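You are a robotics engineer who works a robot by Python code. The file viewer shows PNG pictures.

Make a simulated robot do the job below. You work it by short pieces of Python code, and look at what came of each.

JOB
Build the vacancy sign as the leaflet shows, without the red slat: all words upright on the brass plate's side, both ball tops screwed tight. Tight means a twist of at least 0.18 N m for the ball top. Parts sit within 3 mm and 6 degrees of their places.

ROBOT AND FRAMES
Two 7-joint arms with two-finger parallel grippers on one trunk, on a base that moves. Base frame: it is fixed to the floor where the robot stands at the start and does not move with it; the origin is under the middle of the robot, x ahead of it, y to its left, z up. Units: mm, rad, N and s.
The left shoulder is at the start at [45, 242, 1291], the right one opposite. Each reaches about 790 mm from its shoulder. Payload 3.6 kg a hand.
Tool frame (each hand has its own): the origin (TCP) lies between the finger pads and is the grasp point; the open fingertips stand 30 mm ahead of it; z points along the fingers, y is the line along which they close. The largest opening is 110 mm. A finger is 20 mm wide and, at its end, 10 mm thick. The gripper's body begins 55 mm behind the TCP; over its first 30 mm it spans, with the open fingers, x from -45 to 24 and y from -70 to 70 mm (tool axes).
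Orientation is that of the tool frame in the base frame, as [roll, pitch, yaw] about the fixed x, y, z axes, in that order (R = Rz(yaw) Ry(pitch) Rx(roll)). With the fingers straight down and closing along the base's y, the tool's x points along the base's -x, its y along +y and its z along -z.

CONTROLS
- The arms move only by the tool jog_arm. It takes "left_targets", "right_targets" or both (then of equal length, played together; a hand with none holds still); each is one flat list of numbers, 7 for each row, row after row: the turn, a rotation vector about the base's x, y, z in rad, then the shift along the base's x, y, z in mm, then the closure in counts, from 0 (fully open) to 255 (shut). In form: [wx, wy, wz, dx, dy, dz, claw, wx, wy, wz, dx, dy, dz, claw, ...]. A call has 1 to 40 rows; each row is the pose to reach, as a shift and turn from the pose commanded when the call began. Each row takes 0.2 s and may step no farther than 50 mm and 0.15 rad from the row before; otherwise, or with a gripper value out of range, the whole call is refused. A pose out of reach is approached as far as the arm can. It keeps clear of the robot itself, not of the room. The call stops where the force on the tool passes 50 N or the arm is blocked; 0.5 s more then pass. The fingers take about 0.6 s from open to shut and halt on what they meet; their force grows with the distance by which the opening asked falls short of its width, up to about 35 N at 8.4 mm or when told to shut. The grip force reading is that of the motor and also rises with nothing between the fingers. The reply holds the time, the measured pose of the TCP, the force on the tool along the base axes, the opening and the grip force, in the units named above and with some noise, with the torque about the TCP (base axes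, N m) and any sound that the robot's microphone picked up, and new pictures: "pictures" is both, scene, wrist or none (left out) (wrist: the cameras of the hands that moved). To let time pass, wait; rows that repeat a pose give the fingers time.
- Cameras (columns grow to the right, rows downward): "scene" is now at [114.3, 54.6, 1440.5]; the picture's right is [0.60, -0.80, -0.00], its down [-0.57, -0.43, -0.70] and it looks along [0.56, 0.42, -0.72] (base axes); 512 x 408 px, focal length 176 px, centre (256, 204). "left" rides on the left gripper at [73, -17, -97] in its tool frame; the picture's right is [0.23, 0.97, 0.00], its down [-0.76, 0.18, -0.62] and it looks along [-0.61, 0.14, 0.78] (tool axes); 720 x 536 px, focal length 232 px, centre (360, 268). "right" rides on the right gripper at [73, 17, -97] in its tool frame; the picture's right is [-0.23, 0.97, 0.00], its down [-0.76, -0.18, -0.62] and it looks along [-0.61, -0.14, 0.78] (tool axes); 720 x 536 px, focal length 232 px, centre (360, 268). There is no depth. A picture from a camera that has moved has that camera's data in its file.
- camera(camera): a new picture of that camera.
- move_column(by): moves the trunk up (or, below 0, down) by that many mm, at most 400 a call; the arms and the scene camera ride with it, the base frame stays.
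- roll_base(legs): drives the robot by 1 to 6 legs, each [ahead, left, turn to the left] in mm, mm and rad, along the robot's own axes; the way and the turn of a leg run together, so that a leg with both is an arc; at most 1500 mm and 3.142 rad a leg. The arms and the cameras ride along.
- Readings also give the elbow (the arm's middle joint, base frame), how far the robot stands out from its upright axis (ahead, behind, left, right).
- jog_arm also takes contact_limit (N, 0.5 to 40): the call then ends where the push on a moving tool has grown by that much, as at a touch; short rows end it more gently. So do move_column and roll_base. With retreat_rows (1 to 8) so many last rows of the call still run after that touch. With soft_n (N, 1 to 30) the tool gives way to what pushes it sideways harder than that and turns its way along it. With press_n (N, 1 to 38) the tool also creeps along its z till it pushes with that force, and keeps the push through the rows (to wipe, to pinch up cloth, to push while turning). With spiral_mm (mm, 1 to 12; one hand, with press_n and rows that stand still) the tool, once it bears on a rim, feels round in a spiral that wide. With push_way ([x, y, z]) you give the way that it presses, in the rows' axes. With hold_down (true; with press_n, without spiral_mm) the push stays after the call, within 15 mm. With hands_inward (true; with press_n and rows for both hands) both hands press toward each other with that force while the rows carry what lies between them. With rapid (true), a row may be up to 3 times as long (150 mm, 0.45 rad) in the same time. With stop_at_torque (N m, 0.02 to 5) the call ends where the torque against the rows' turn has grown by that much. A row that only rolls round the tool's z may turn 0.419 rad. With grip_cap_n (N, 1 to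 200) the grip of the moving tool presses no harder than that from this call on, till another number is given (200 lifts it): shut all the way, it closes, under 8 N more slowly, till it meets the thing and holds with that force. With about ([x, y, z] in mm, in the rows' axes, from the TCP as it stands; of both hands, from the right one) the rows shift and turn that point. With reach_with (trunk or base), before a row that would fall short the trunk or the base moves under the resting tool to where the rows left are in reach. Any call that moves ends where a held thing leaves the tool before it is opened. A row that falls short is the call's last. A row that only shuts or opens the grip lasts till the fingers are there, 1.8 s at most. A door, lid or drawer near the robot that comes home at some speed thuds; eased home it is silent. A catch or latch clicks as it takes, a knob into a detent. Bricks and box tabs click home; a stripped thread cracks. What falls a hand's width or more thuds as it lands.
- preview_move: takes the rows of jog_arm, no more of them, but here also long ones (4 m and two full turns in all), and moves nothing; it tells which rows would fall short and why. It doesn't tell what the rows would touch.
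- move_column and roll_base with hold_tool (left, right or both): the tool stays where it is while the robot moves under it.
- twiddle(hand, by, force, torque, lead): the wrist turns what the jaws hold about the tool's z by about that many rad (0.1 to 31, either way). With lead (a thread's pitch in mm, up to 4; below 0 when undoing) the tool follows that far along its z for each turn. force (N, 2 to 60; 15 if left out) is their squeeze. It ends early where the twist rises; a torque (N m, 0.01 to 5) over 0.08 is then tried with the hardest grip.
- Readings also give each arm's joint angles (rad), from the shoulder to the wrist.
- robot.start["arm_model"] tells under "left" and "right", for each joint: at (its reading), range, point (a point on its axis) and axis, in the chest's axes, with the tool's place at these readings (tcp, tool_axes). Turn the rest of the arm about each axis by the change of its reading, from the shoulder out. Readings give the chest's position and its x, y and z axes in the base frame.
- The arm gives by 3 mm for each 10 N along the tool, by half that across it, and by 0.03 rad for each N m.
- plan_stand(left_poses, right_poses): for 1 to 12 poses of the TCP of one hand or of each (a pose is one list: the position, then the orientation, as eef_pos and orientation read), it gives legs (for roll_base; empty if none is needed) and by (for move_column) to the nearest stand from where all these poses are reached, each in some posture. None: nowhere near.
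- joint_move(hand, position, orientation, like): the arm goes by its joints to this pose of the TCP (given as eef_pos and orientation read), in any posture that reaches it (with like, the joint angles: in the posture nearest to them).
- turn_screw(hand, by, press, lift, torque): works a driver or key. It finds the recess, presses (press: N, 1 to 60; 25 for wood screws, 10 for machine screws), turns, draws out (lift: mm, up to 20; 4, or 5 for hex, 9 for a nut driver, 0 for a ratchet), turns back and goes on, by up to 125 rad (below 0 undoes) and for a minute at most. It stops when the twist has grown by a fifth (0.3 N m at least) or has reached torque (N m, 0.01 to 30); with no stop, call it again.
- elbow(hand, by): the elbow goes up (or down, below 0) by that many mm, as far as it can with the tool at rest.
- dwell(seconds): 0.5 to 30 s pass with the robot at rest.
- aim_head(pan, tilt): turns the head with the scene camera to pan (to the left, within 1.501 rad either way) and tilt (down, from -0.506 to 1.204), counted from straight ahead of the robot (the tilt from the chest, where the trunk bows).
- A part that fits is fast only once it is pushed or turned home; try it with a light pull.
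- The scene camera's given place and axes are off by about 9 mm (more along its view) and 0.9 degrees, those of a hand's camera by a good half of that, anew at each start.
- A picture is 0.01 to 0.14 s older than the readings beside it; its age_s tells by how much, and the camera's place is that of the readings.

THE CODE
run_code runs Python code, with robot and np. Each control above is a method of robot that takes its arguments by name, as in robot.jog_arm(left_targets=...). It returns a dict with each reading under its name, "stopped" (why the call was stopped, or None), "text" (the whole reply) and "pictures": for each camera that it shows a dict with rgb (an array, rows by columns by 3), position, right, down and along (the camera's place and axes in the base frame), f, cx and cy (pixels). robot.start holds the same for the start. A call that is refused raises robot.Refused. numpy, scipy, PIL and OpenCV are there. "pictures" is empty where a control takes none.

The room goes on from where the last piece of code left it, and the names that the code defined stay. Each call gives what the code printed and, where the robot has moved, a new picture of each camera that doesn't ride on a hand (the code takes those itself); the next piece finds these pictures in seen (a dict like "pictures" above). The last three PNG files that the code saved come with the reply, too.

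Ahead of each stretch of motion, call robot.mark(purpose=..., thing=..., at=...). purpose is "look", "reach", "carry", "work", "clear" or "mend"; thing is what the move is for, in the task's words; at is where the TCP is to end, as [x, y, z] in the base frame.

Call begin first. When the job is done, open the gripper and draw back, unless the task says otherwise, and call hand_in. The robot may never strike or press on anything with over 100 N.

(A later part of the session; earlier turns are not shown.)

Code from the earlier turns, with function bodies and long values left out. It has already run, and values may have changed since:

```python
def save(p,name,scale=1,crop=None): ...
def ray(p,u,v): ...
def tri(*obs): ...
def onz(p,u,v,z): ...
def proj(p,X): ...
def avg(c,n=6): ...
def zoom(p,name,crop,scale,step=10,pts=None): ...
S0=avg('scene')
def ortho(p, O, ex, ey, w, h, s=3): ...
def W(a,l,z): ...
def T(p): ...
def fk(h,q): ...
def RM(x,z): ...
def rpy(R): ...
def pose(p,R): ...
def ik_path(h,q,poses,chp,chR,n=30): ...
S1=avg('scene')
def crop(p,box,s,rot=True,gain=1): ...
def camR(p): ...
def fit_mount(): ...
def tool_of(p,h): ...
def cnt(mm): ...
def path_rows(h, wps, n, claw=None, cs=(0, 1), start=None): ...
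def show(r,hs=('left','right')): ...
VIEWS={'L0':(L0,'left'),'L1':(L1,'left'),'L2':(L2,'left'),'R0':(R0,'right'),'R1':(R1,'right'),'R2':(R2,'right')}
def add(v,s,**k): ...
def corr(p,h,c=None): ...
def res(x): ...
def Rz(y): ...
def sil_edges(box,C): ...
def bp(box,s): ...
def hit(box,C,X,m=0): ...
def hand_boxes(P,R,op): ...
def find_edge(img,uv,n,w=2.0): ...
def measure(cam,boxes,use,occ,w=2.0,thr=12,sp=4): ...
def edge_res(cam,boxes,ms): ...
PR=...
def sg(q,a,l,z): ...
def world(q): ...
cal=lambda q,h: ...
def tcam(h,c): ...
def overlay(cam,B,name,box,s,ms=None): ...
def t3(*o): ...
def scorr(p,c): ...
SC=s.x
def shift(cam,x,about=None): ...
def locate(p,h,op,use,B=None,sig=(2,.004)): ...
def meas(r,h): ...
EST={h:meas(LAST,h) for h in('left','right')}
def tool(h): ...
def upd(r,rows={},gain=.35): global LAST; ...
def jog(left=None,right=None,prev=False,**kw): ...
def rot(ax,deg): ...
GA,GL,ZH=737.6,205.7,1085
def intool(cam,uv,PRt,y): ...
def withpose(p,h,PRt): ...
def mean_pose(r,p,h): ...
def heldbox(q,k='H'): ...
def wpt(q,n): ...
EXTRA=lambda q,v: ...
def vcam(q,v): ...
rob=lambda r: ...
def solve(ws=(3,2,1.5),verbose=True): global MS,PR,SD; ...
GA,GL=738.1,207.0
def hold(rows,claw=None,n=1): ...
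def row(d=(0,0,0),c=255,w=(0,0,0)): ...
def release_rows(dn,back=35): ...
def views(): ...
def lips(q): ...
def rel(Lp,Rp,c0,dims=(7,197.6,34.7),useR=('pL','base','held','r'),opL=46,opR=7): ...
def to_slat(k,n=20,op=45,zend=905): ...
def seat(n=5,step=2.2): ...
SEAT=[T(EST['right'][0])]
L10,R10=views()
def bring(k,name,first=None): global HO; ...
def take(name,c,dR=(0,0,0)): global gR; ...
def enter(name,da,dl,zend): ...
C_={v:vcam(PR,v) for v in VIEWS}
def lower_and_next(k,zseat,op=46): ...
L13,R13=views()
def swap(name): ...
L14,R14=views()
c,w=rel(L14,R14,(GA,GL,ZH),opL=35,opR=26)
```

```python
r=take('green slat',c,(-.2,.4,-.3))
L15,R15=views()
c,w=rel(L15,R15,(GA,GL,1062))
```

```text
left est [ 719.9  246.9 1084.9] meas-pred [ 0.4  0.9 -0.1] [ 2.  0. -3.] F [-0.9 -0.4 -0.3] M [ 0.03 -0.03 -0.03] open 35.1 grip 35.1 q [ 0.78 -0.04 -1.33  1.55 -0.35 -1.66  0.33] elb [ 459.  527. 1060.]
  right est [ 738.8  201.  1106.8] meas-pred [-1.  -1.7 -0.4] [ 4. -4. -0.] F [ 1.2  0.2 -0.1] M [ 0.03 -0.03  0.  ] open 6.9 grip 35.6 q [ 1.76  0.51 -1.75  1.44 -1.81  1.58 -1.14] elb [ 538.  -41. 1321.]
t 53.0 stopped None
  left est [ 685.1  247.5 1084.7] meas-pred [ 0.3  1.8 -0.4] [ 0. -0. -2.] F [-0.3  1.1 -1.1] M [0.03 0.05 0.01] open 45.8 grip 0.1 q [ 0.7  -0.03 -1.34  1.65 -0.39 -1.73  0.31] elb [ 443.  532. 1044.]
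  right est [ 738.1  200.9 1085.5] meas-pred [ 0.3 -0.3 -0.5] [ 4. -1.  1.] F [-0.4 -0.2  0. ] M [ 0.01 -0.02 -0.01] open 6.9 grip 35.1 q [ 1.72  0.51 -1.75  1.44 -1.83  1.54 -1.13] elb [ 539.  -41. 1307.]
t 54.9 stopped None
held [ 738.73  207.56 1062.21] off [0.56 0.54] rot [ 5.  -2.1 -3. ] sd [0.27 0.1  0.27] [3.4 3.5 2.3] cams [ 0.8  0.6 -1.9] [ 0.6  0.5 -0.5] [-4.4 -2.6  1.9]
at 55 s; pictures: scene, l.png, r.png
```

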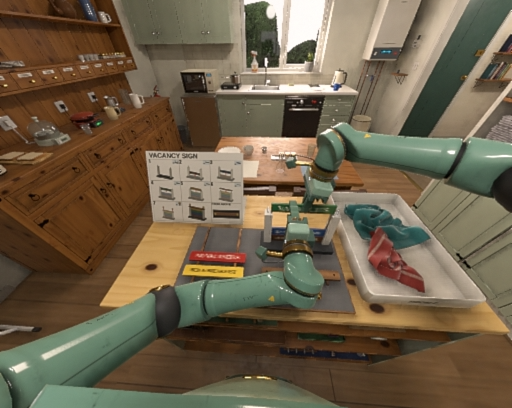

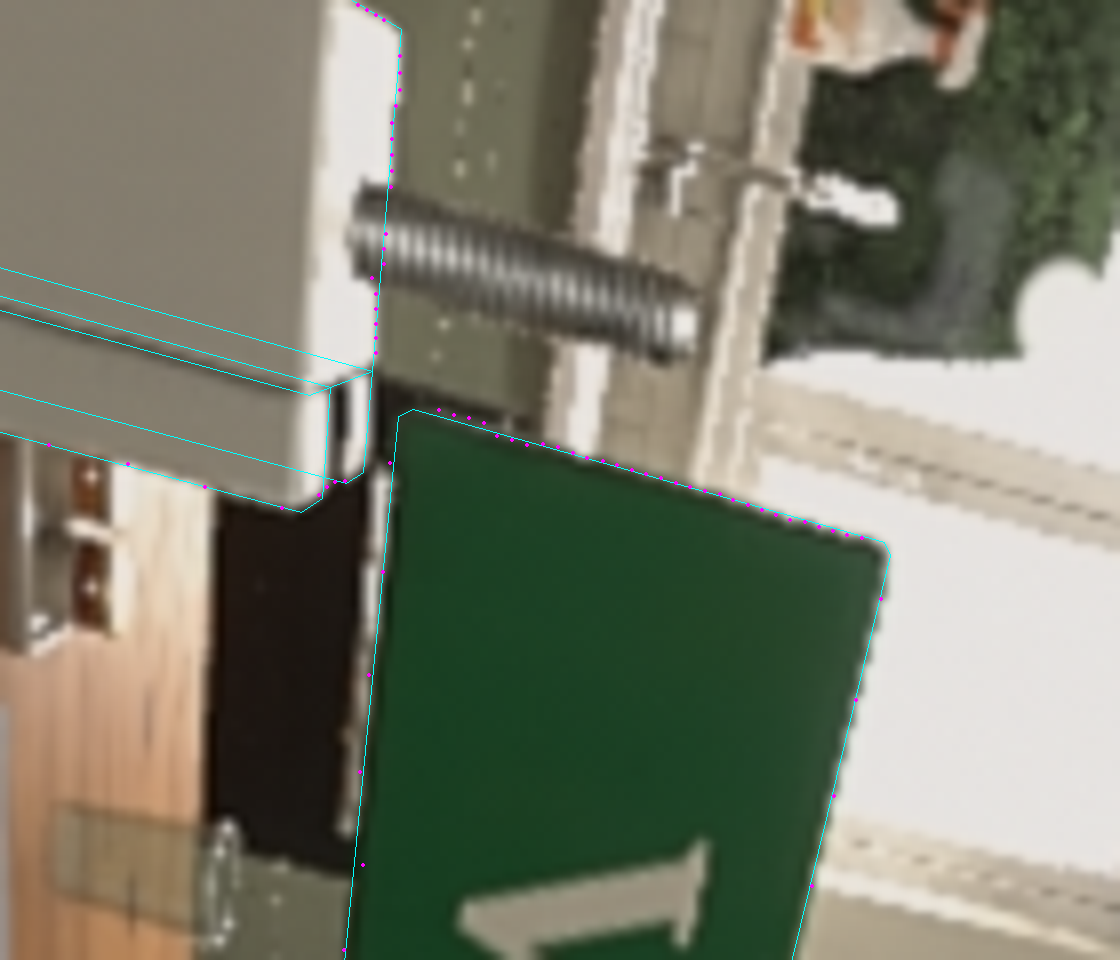

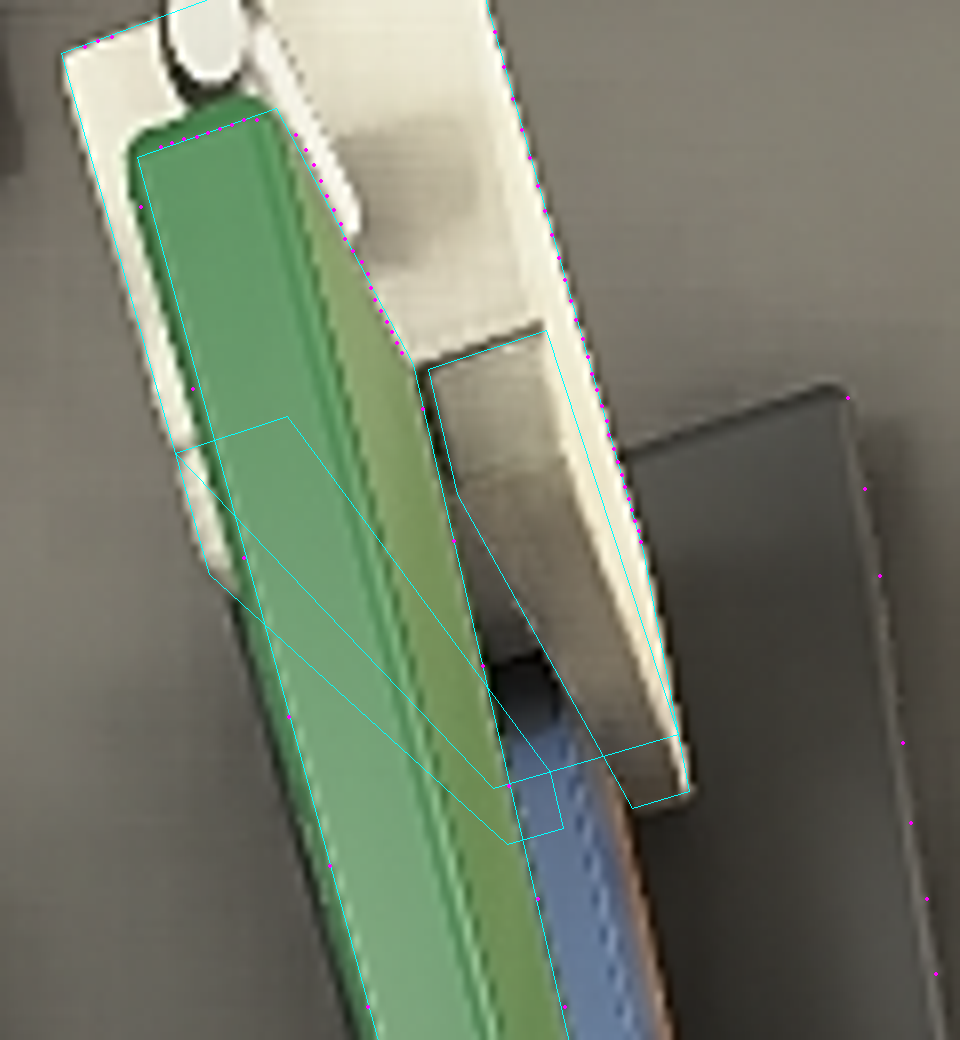

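```python
r=enter('green slat',-.7,-.5,1008)
if not r['stopped'] and abs(r['right_wrist_force'][2])<2.5:
    r=lower_and_next('y',1008.3,op=44)
L16,R16=views();save(L16,'l.png',1.5);save(R16,'r.png',1.5)
```

```text
left est [ 685.1  247.5 1084.7] meas-pred [ 0.2  1.  -0.2] [ 0. -0. -2.] F [0.2 0.3 0. ] M [-0.01 -0.03  0.  ] open 45.8 grip 0.1 q [ 0.7  -0.03 -1.34  1.65 -0.39 -1.73  0.31] elb [ 443.  532. 1044.]
  right est [ 737.3  200.2 1070.2] meas-pred [-0.3 -0.6 -0.9] [ 2. -0.  1.] F [-0.4 -0.   0. ] M [-0.01 -0.02 -0.04] open 6.9 grip 35.3 q [ 1.69  0.51 -1.76  1.44 -1.84  1.51 -1.12] elb [ 542.  -43. 1301.]
t 56.3 stopped None
every row is in reach
  left est [607.8 530.8 904.7] meas-pred [ 0.7  0.8 -0.8] [-0. -2. -1.] F [ 0.3  0.7 -0.7] M [-0.02  0.01  0.01] open 45.8 grip 0.0 q [ 0.45  0.48 -0.61  1.85  1.5  -2.36 -0.01] elb [ 380.  697. 1035.]
  right est [ 737.3  200.1 1010.9] meas-pred [-0.  -0.2 -1. ] [ 1. -1. -0.] F [ 0.1 -0.5  0.1] M [-0.02  0.02  0.  ] open 6.9 grip 34.6 q [ 1.57  0.49 -1.78  1.39 -1.87  1.4  -1.09] elb [ 541.  -34. 1265.]
t 60.8 stopped None
  left est [607.8 530.8 904.7] meas-pred [ 0.8  0.7 -0.7] [-0. -3.  1.] F [-0.6 -0.3  0.2] M [-0.01  0.    0.  ] open 45.8 grip 0.1 q [ 0.45  0.48 -0.61  1.85  1.5  -2.36 -0.  ] elb [ 380.  697. 1035.]
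  right est [ 737.2  201.5 1006.9] meas-pred [-0.1  1.4  4.9] [-1. -1.  0.] F [ 0.6 -0.1  1.1] M [-0.09  0.02  0.02] open 6.9 grip 34.6 q [ 1.57  0.48 -1.78  1.38 -1.87  1.4  -1.09] elb [ 541.  -32. 1264.]
t 62.1 stopped stopped in row 4 (right hand): the force on the tool changed by as much as was asked; the commanded pose now lies on the row's line, as far along as the tool got
  * stopped in row 4 (right hand): the force on the tool changed by as much as was asked; the commanded pose now lies on the row's line, as far along as the tool got
at 62 s; pictures: scene, l.png, r.png
```

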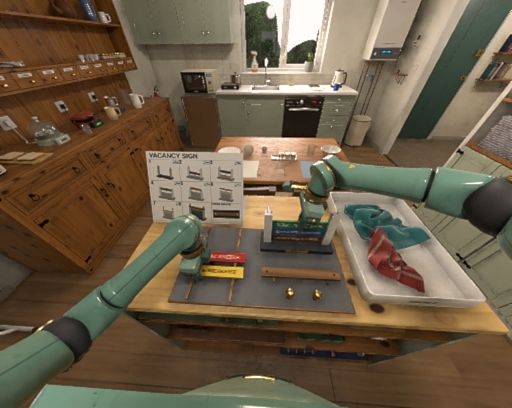

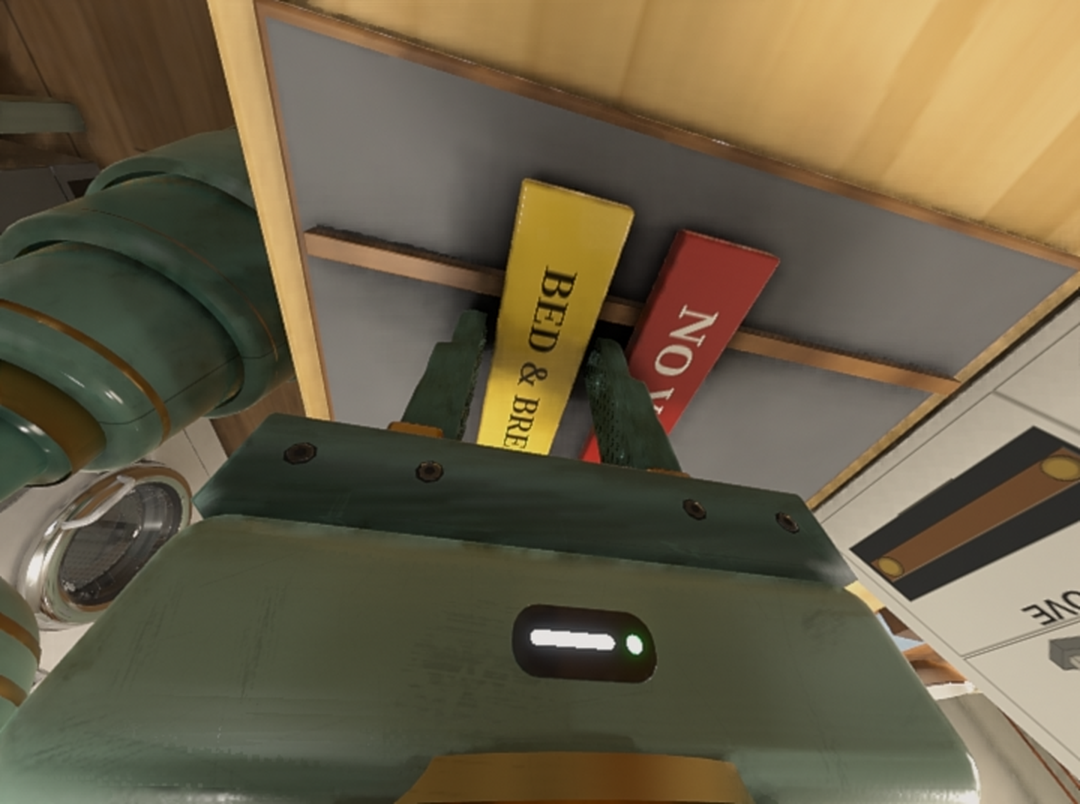

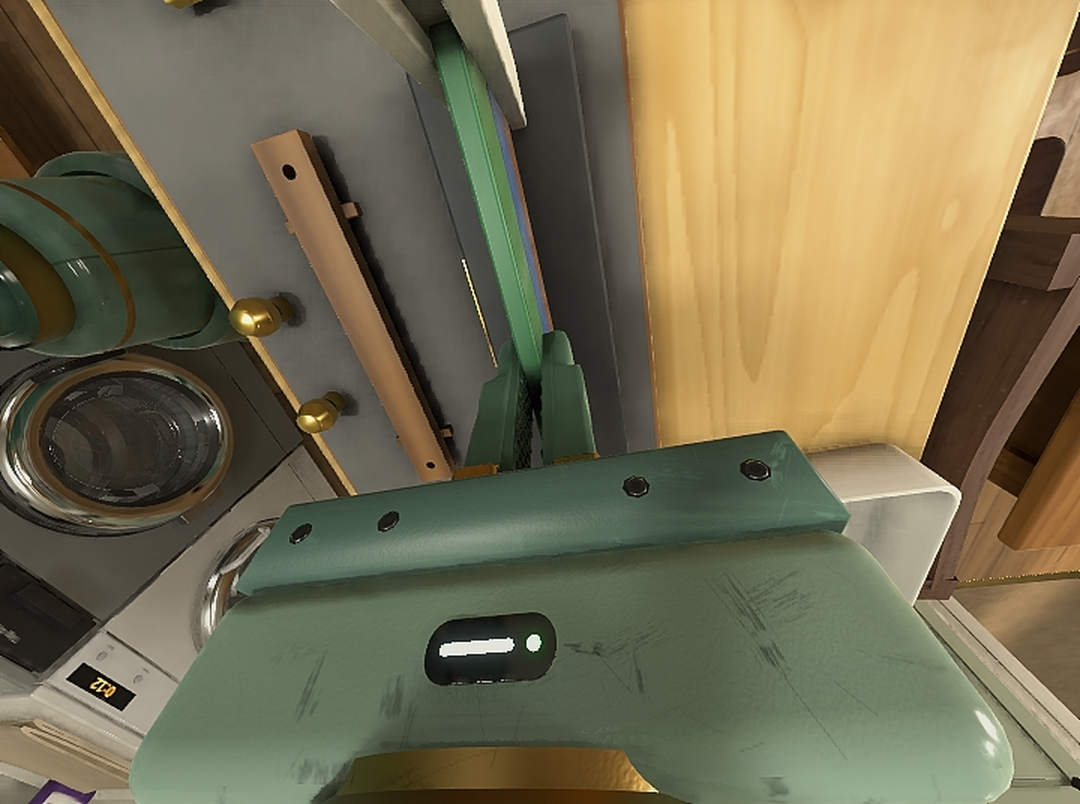

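```python
swap('yellow slat')
r=bring('y','yellow slat')
L17,R17=views()
c,w=rel(L17,R17,(GA,GL,ZH),opL=35,opR=26)
save(L17,'s.png',1.5)
if abs(c[0]-GA)<2.5 and abs(c[1]-GL)<2.5 and abs(c[2]-ZH)<3:
    r=take('yellow slat',c,(.4,.4,-.3))
    L18,R18=views()
    c,w=rel(L18,R18,(GA,GL,1062))
```

```text
left est [608.1 531.1 904.4] meas-pred [ 0.8  0.8 -0.8] [ 0. -1.  0.] F [ 0.8 -0.9  0.1] M [ 0.02  0.01 -0.01] open 34.6 grip 35.3 q [ 0.45  0.48 -0.61  1.85  1.5  -2.36 -0.  ] elb [ 380.  697. 1035.]
  right est [ 737.1  201.3 1007. ] meas-pred [-0.1 -0.7  0.3] [-1.  1. -1.] F [-1.3 -0.3 -0.3] M [ 0.04 -0.01 -0.01] open 21.8 grip 0.2 q [ 1.57  0.49 -1.78  1.39 -1.87  1.4  -1.09] elb [ 540.  -35. 1265.]
t 63.0 stopped None
  * left_mean force: [0.2, 0.09, 0.02]
  * right_mean force: [-0.28, -0.32, 0.41]
every row is in reach
  left est [ 718.6  246.4 1085.8] meas-pred [-1.1 -0.4  2.2] [3. 2. 4.] F [-0.5 -0.6  0. ] M [-0.04  0.03  0.02] open 34.6 grip 35.5 q [ 0.71 -0.06 -1.26  1.55 -0.44 -1.6   0.25] elb [ 443.  520. 1047.]
  right est [ 736.   201.2 1162.7] meas-pred [-2.1 -0.8  2.7] [ 2. -5.  0.] F [ 0.2  0.4 -0.1] M [0.   0.01 0.  ] open 25.1 grip 0.0 q [ 1.86  0.51 -1.73  1.43 -1.78  1.69 -1.19] elb [ 536.  -41. 1347.]
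t 67.8 stopped None
held [ 738.24  207.04 1085.49] off [0.07 0.03] rot [ 5.2 -3.5 -1.6] sd [0.29 0.12 0.26] [2.9 4.9 2.2] cams [0.4 0.3 0.2] [ 0.6 -0.3 -0.3] [ 0.1 -3.3  1.1]
  left est [ 718.6  246.4 1085.8] meas-pred [0.3 1.4 1.1] [-0. -0. -1.] F [ 3.1  0.3 -0.7] M [ 0.16  0.18 -0.05] open 34.6 grip 35.1 q [ 0.72 -0.06 -1.26  1.55 -0.44 -1.6   0.26] elb [ 444.  523. 1050.]
  right est [ 738.6  201.7 1108.8] meas-pred [ 2.2  0.3 -1.4] [-3.  6.  8.] F [-3.  -0.6  0.9] M [-0.17 -0.08  0.21] open 7.0 grip 34.9 q [ 1.76  0.5  -1.75  1.41 -1.8   1.6  -1.17] elb [ 541.  -40. 1319.]
t 70.0 stopped None
  left est [ 683.7  246.5 1085.7] meas-pred [ 0.3  0.1 -0.1] [ 0. -0. -1.] F [ 1.2  0.7 -0.1] M [-0.02 -0.02  0.  ] open 45.6 grip 0.1 q [ 0.64 -0.05 -1.28  1.65 -0.47 -1.66  0.23] elb [ 428.  526. 1034.]
  right est [ 741.7  200.5 1084.3] meas-pred [ 3.2 -1.2 -1. ] [ 1.  8. -4.] F [-0.5  0.7  0.3] M [-0.03  0.02 -0.01] open 6.9 grip 34.9 q [ 1.72  0.5  -1.76  1.4  -1.82  1.55 -1.15] elb [ 543.  -37. 1304.]
t 71.7 stopped None
held [ 736.17  206.78 1061.78] off [-1.99 -0.23] rot [5.  0.9 0.2] sd [0.3  0.1  0.25] [3.3 5.9 3.4] cams [ 0.5  0.3 -1.3] [0.1 1.  0.1] [-5.5 -0.7  4.6]
at 72 s; pictures: scene, s.png, l.png, r.png
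```

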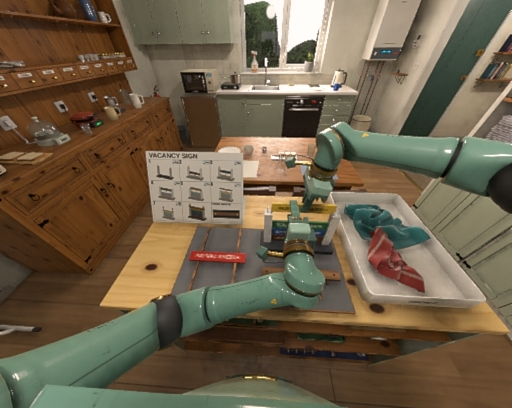

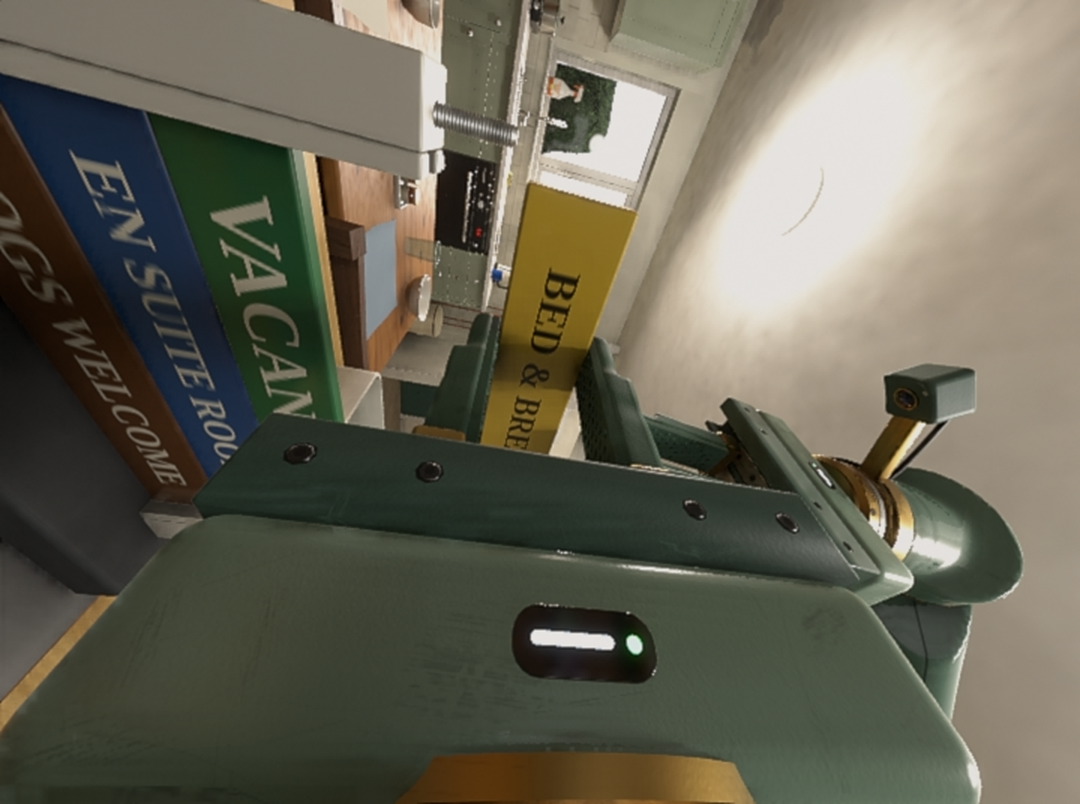

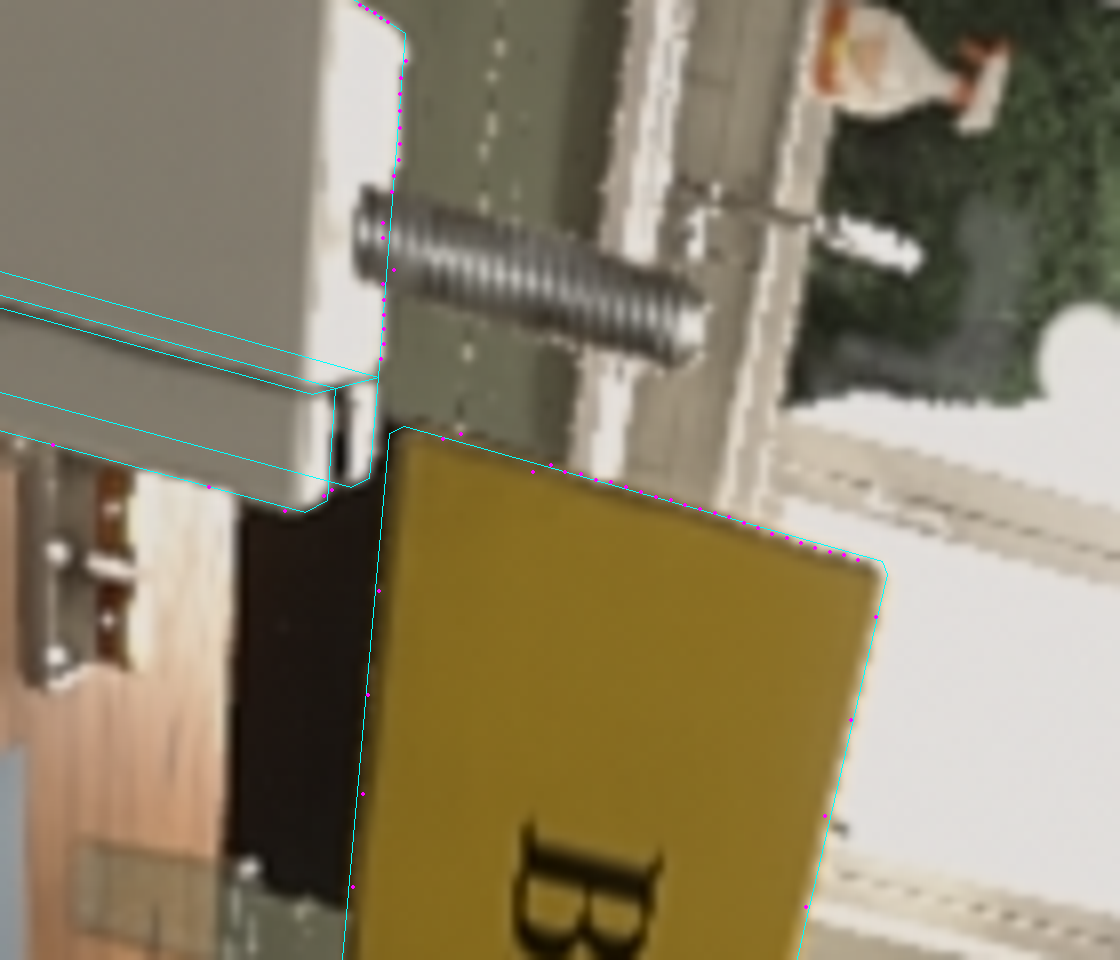

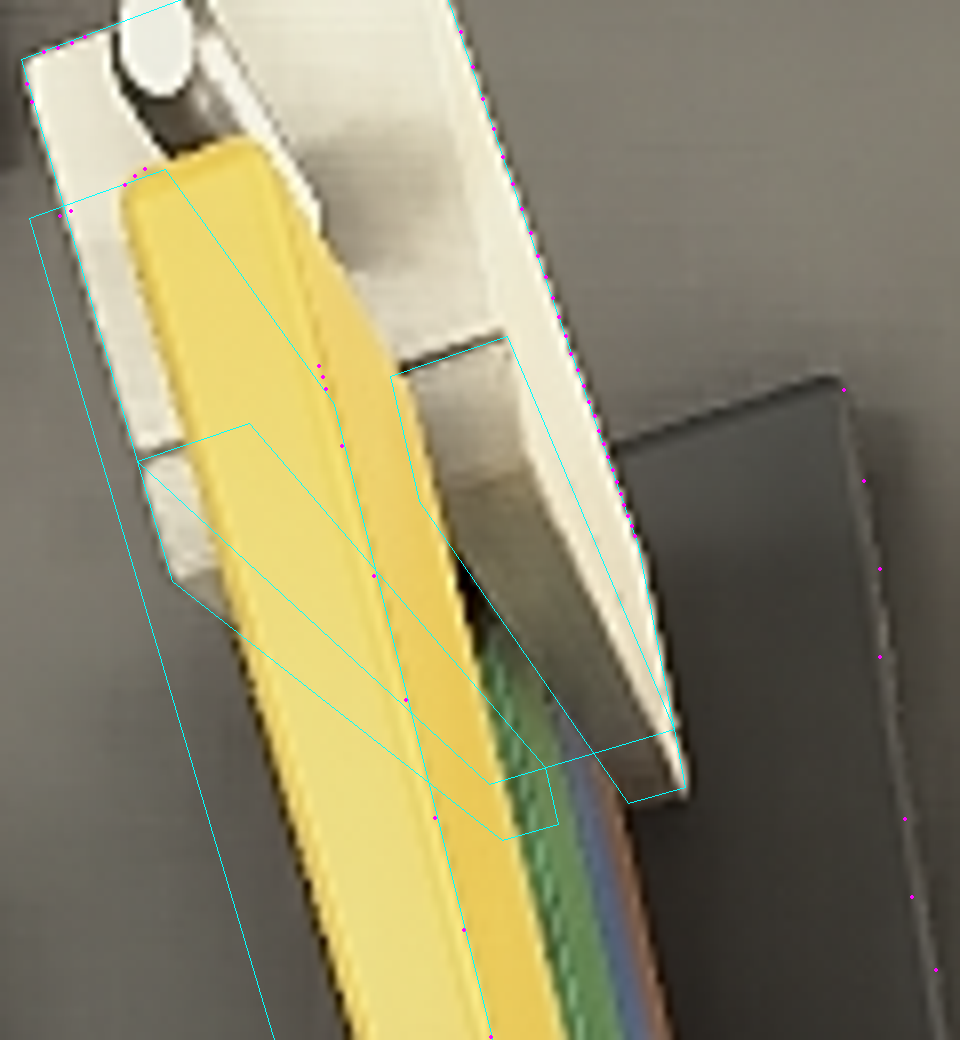

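```python
L18,R18=views()
c,w=rel(L18,R18,(741.3,GL,1062))
```

```text
held [ 741.33  206.34 1061.97] off [ 3.17 -0.68] rot [  3.4 -10.3   4.5] sd [0.25 0.12 0.27] [3.2 3.4 2.1] cams [ 0.9  0.3 -1.3] [ 0.1  0.4 -0.4] [-3.1 -0.4  4. ]
at 72 s; pictures: l.png, r.png
```

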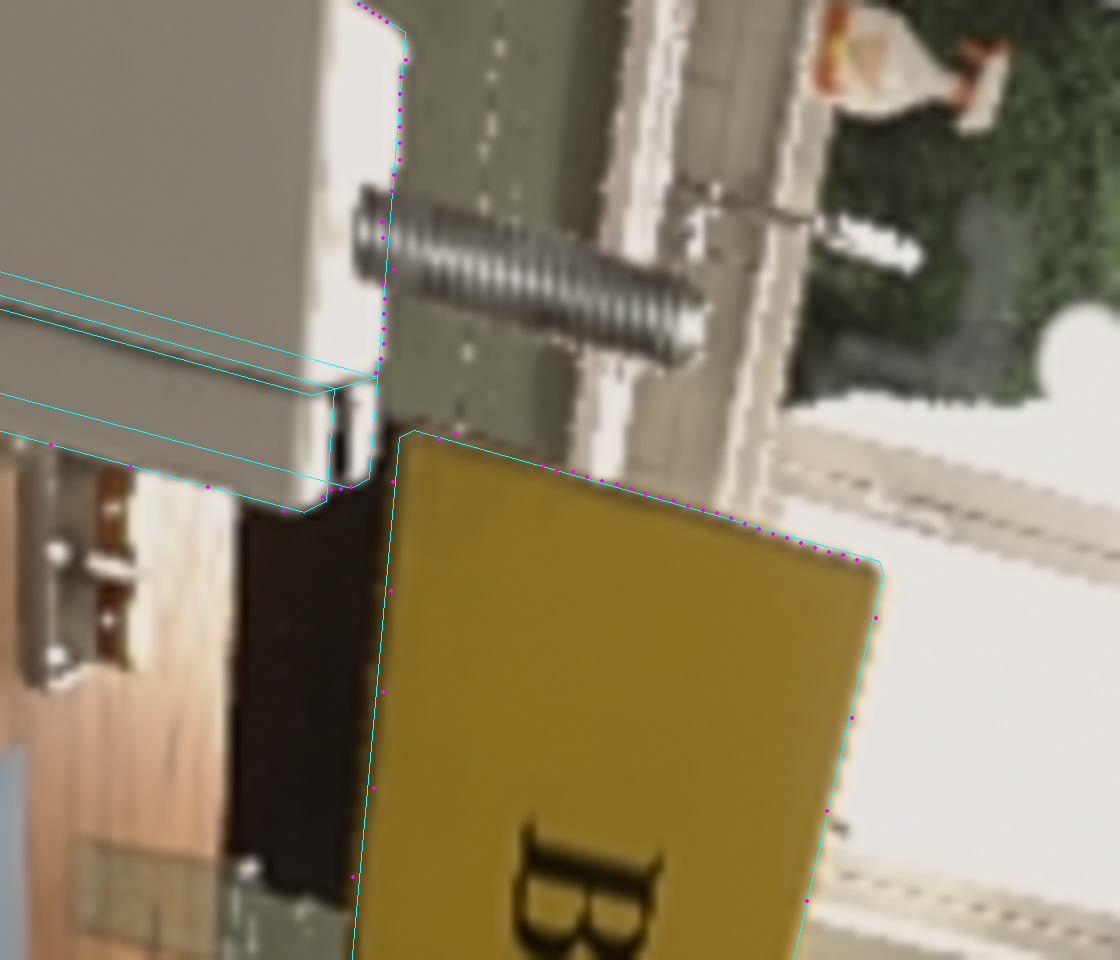

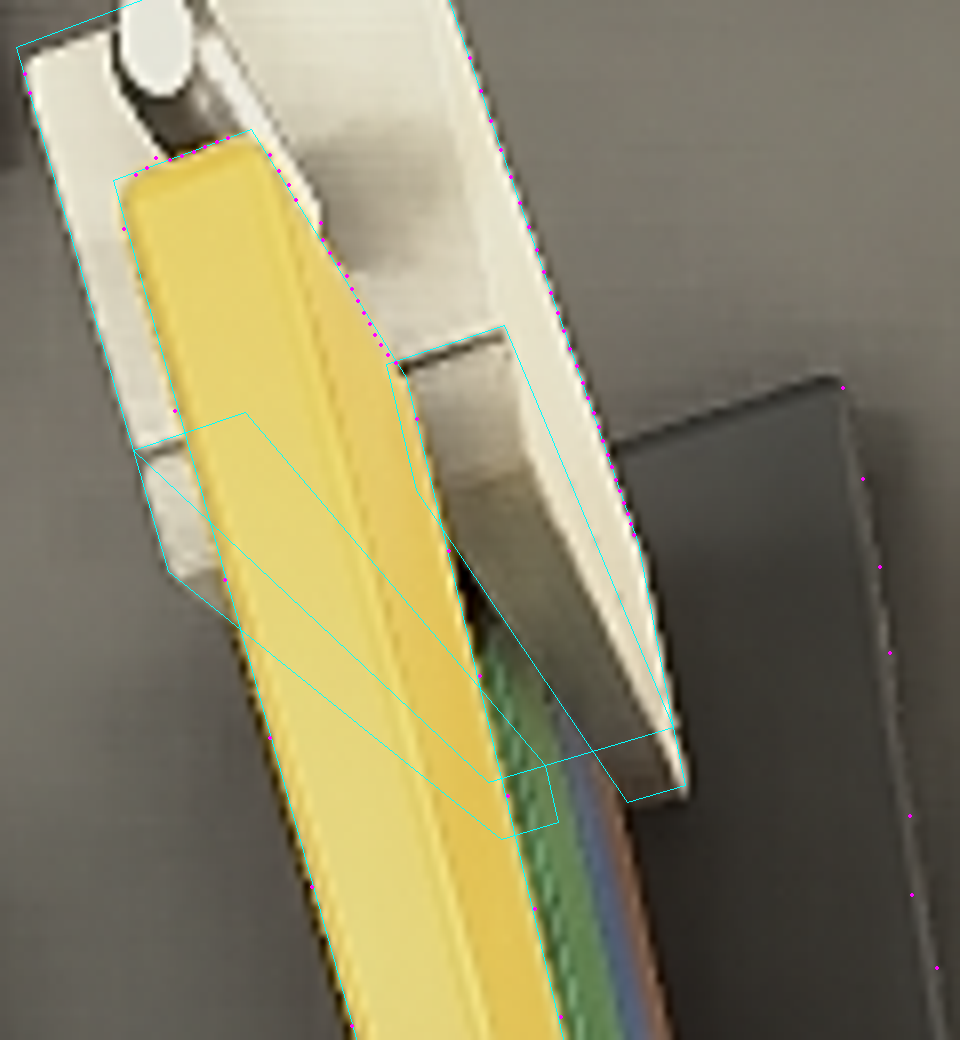

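```python
robot.mark(purpose="carry",thing="yellow slat",at=W(GA,GL-5,1042).tolist())
rows=[row((-2.2,.3,0),w=(0,0,-.002))]+[row((-3.3,.4,z),w=(0,0,-.003)) for z in(-.5,-2,-5,-9,-14,-19,-24,-29,-34,-38,-40.5,-42.5,-44.3,-46,-47.5)]
r=jog(right=rows,contact_limit=3.5)
SEAT.append(T(EST['right'][0]))
L19,R19=views();save(L19,'l.png',1.5);save(R19,'r.png',1.5)
```

```text
left est [ 683.7  246.5 1085.7] meas-pred [0.1 0.2 0. ] [ 0. -0. -1.] F [ 0.6 -0.  -0.2] M [-0.02  0.01 -0.01] open 45.6 grip 0.1 q [ 0.64 -0.05 -1.28  1.65 -0.47 -1.66  0.23] elb [ 428.  526. 1034.]
  right est [ 736.9  202.1 1044.2] meas-pred [-1.5  1.2  7.4] [-9. -6.  3.] F [-0.1  0.5 -0.2] M [-0.04 -0.03  0.03] open 6.9 grip 35.2 q [ 1.64  0.49 -1.77  1.41 -1.85  1.48 -1.1 ] elb [ 542.  -37. 1286.]
t 75.1 stopped stopped in row 14 (right hand): the force on the tool changed by as much as was asked; the commanded pose now lies on the row's line, as far along as the tool got
  * stopped in row 14 (right hand): the force on the tool changed by as much as was asked; the commanded pose now lies on the row's line, as far along as the tool got
at 75 s; pictures: scene, l.png, r.png
```

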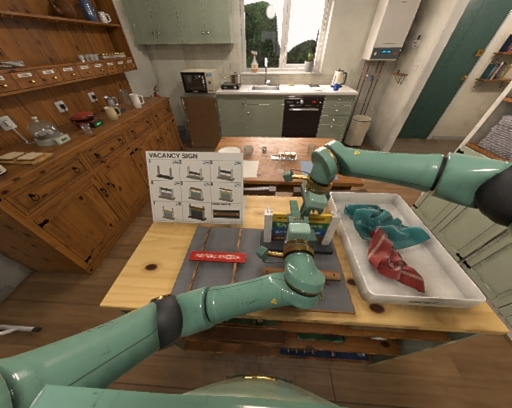

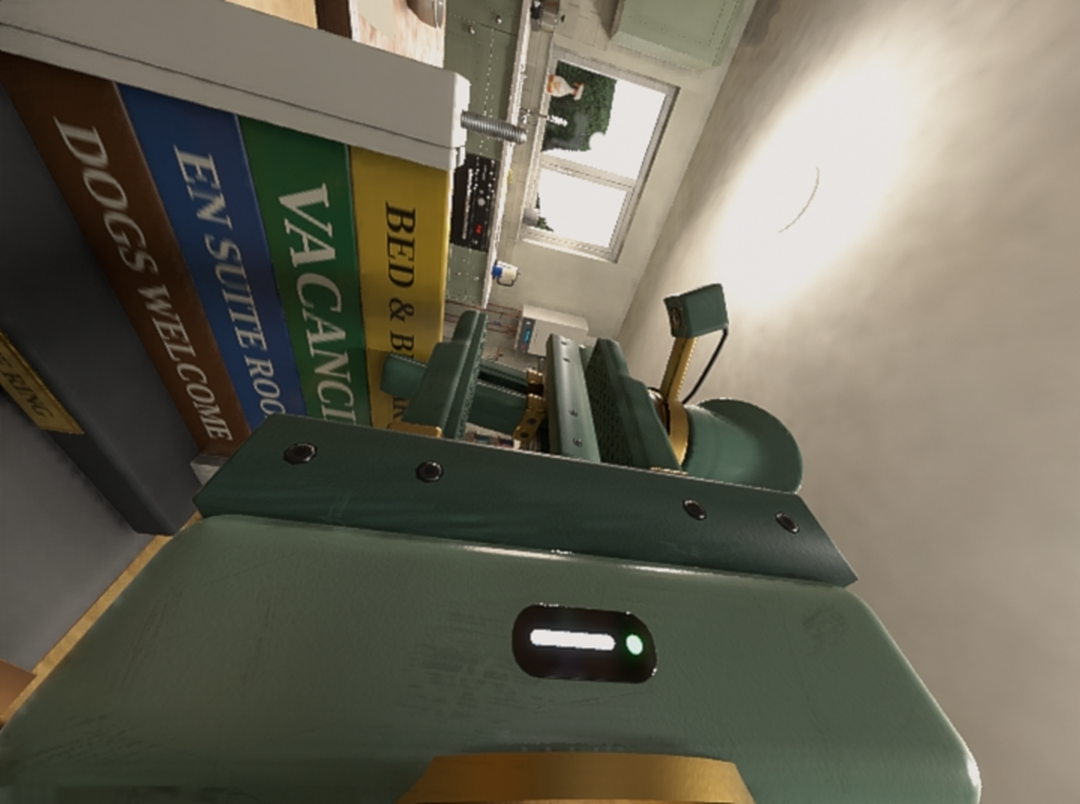

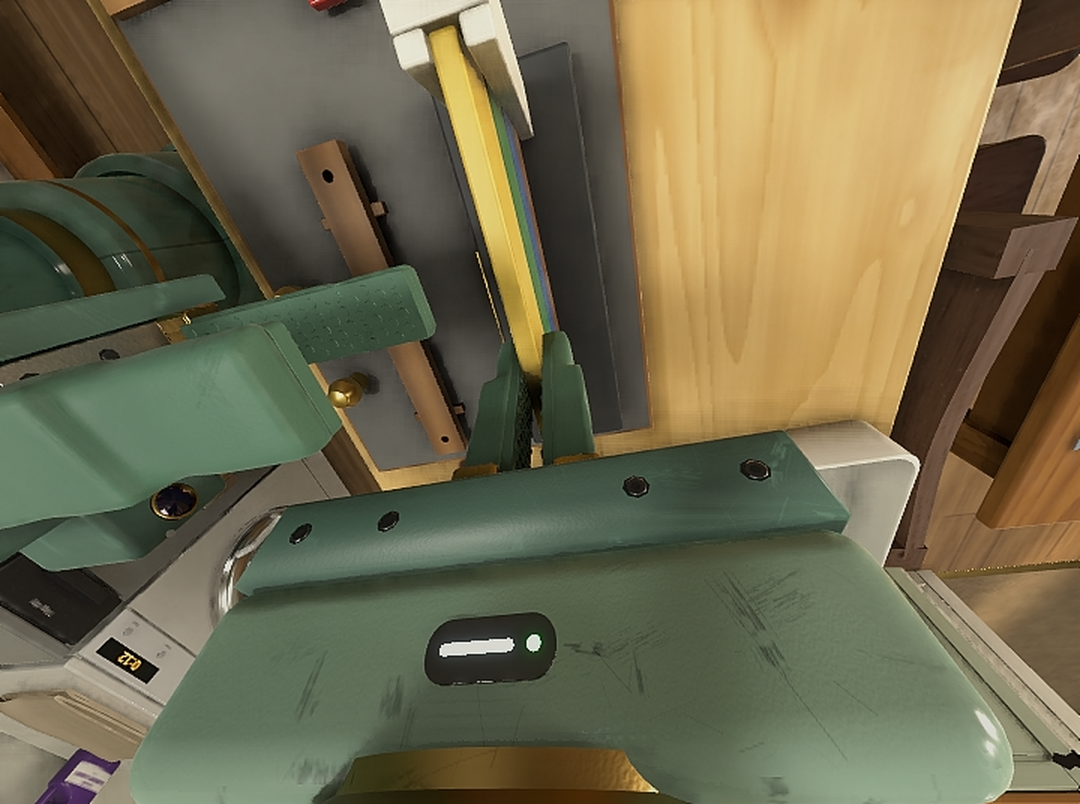

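```python
for v,p,h in [('R10',R10,'right'),('R13',R13,'right'),('R16',R16,'right'),('R19',R19,'right')]: C_[v]=corr(p,h)
PR['rt']=12;PR['rL']=254;PR['rw']=30
overlay(C_['R10'],{'r':world(PR)['rail']},'r.png',(60,40,300,340),4.5)
zoom(C_['R10'],'l.png',(70,200,220,340),9)
zoom(C_['R16'],'s.png',(140,70,320,330),5.5,10,[wpt(PR,'hL'),wpt(PR,'hR')])
```

```text
at 75 s; pictures: r.png, l.png, s.png
```

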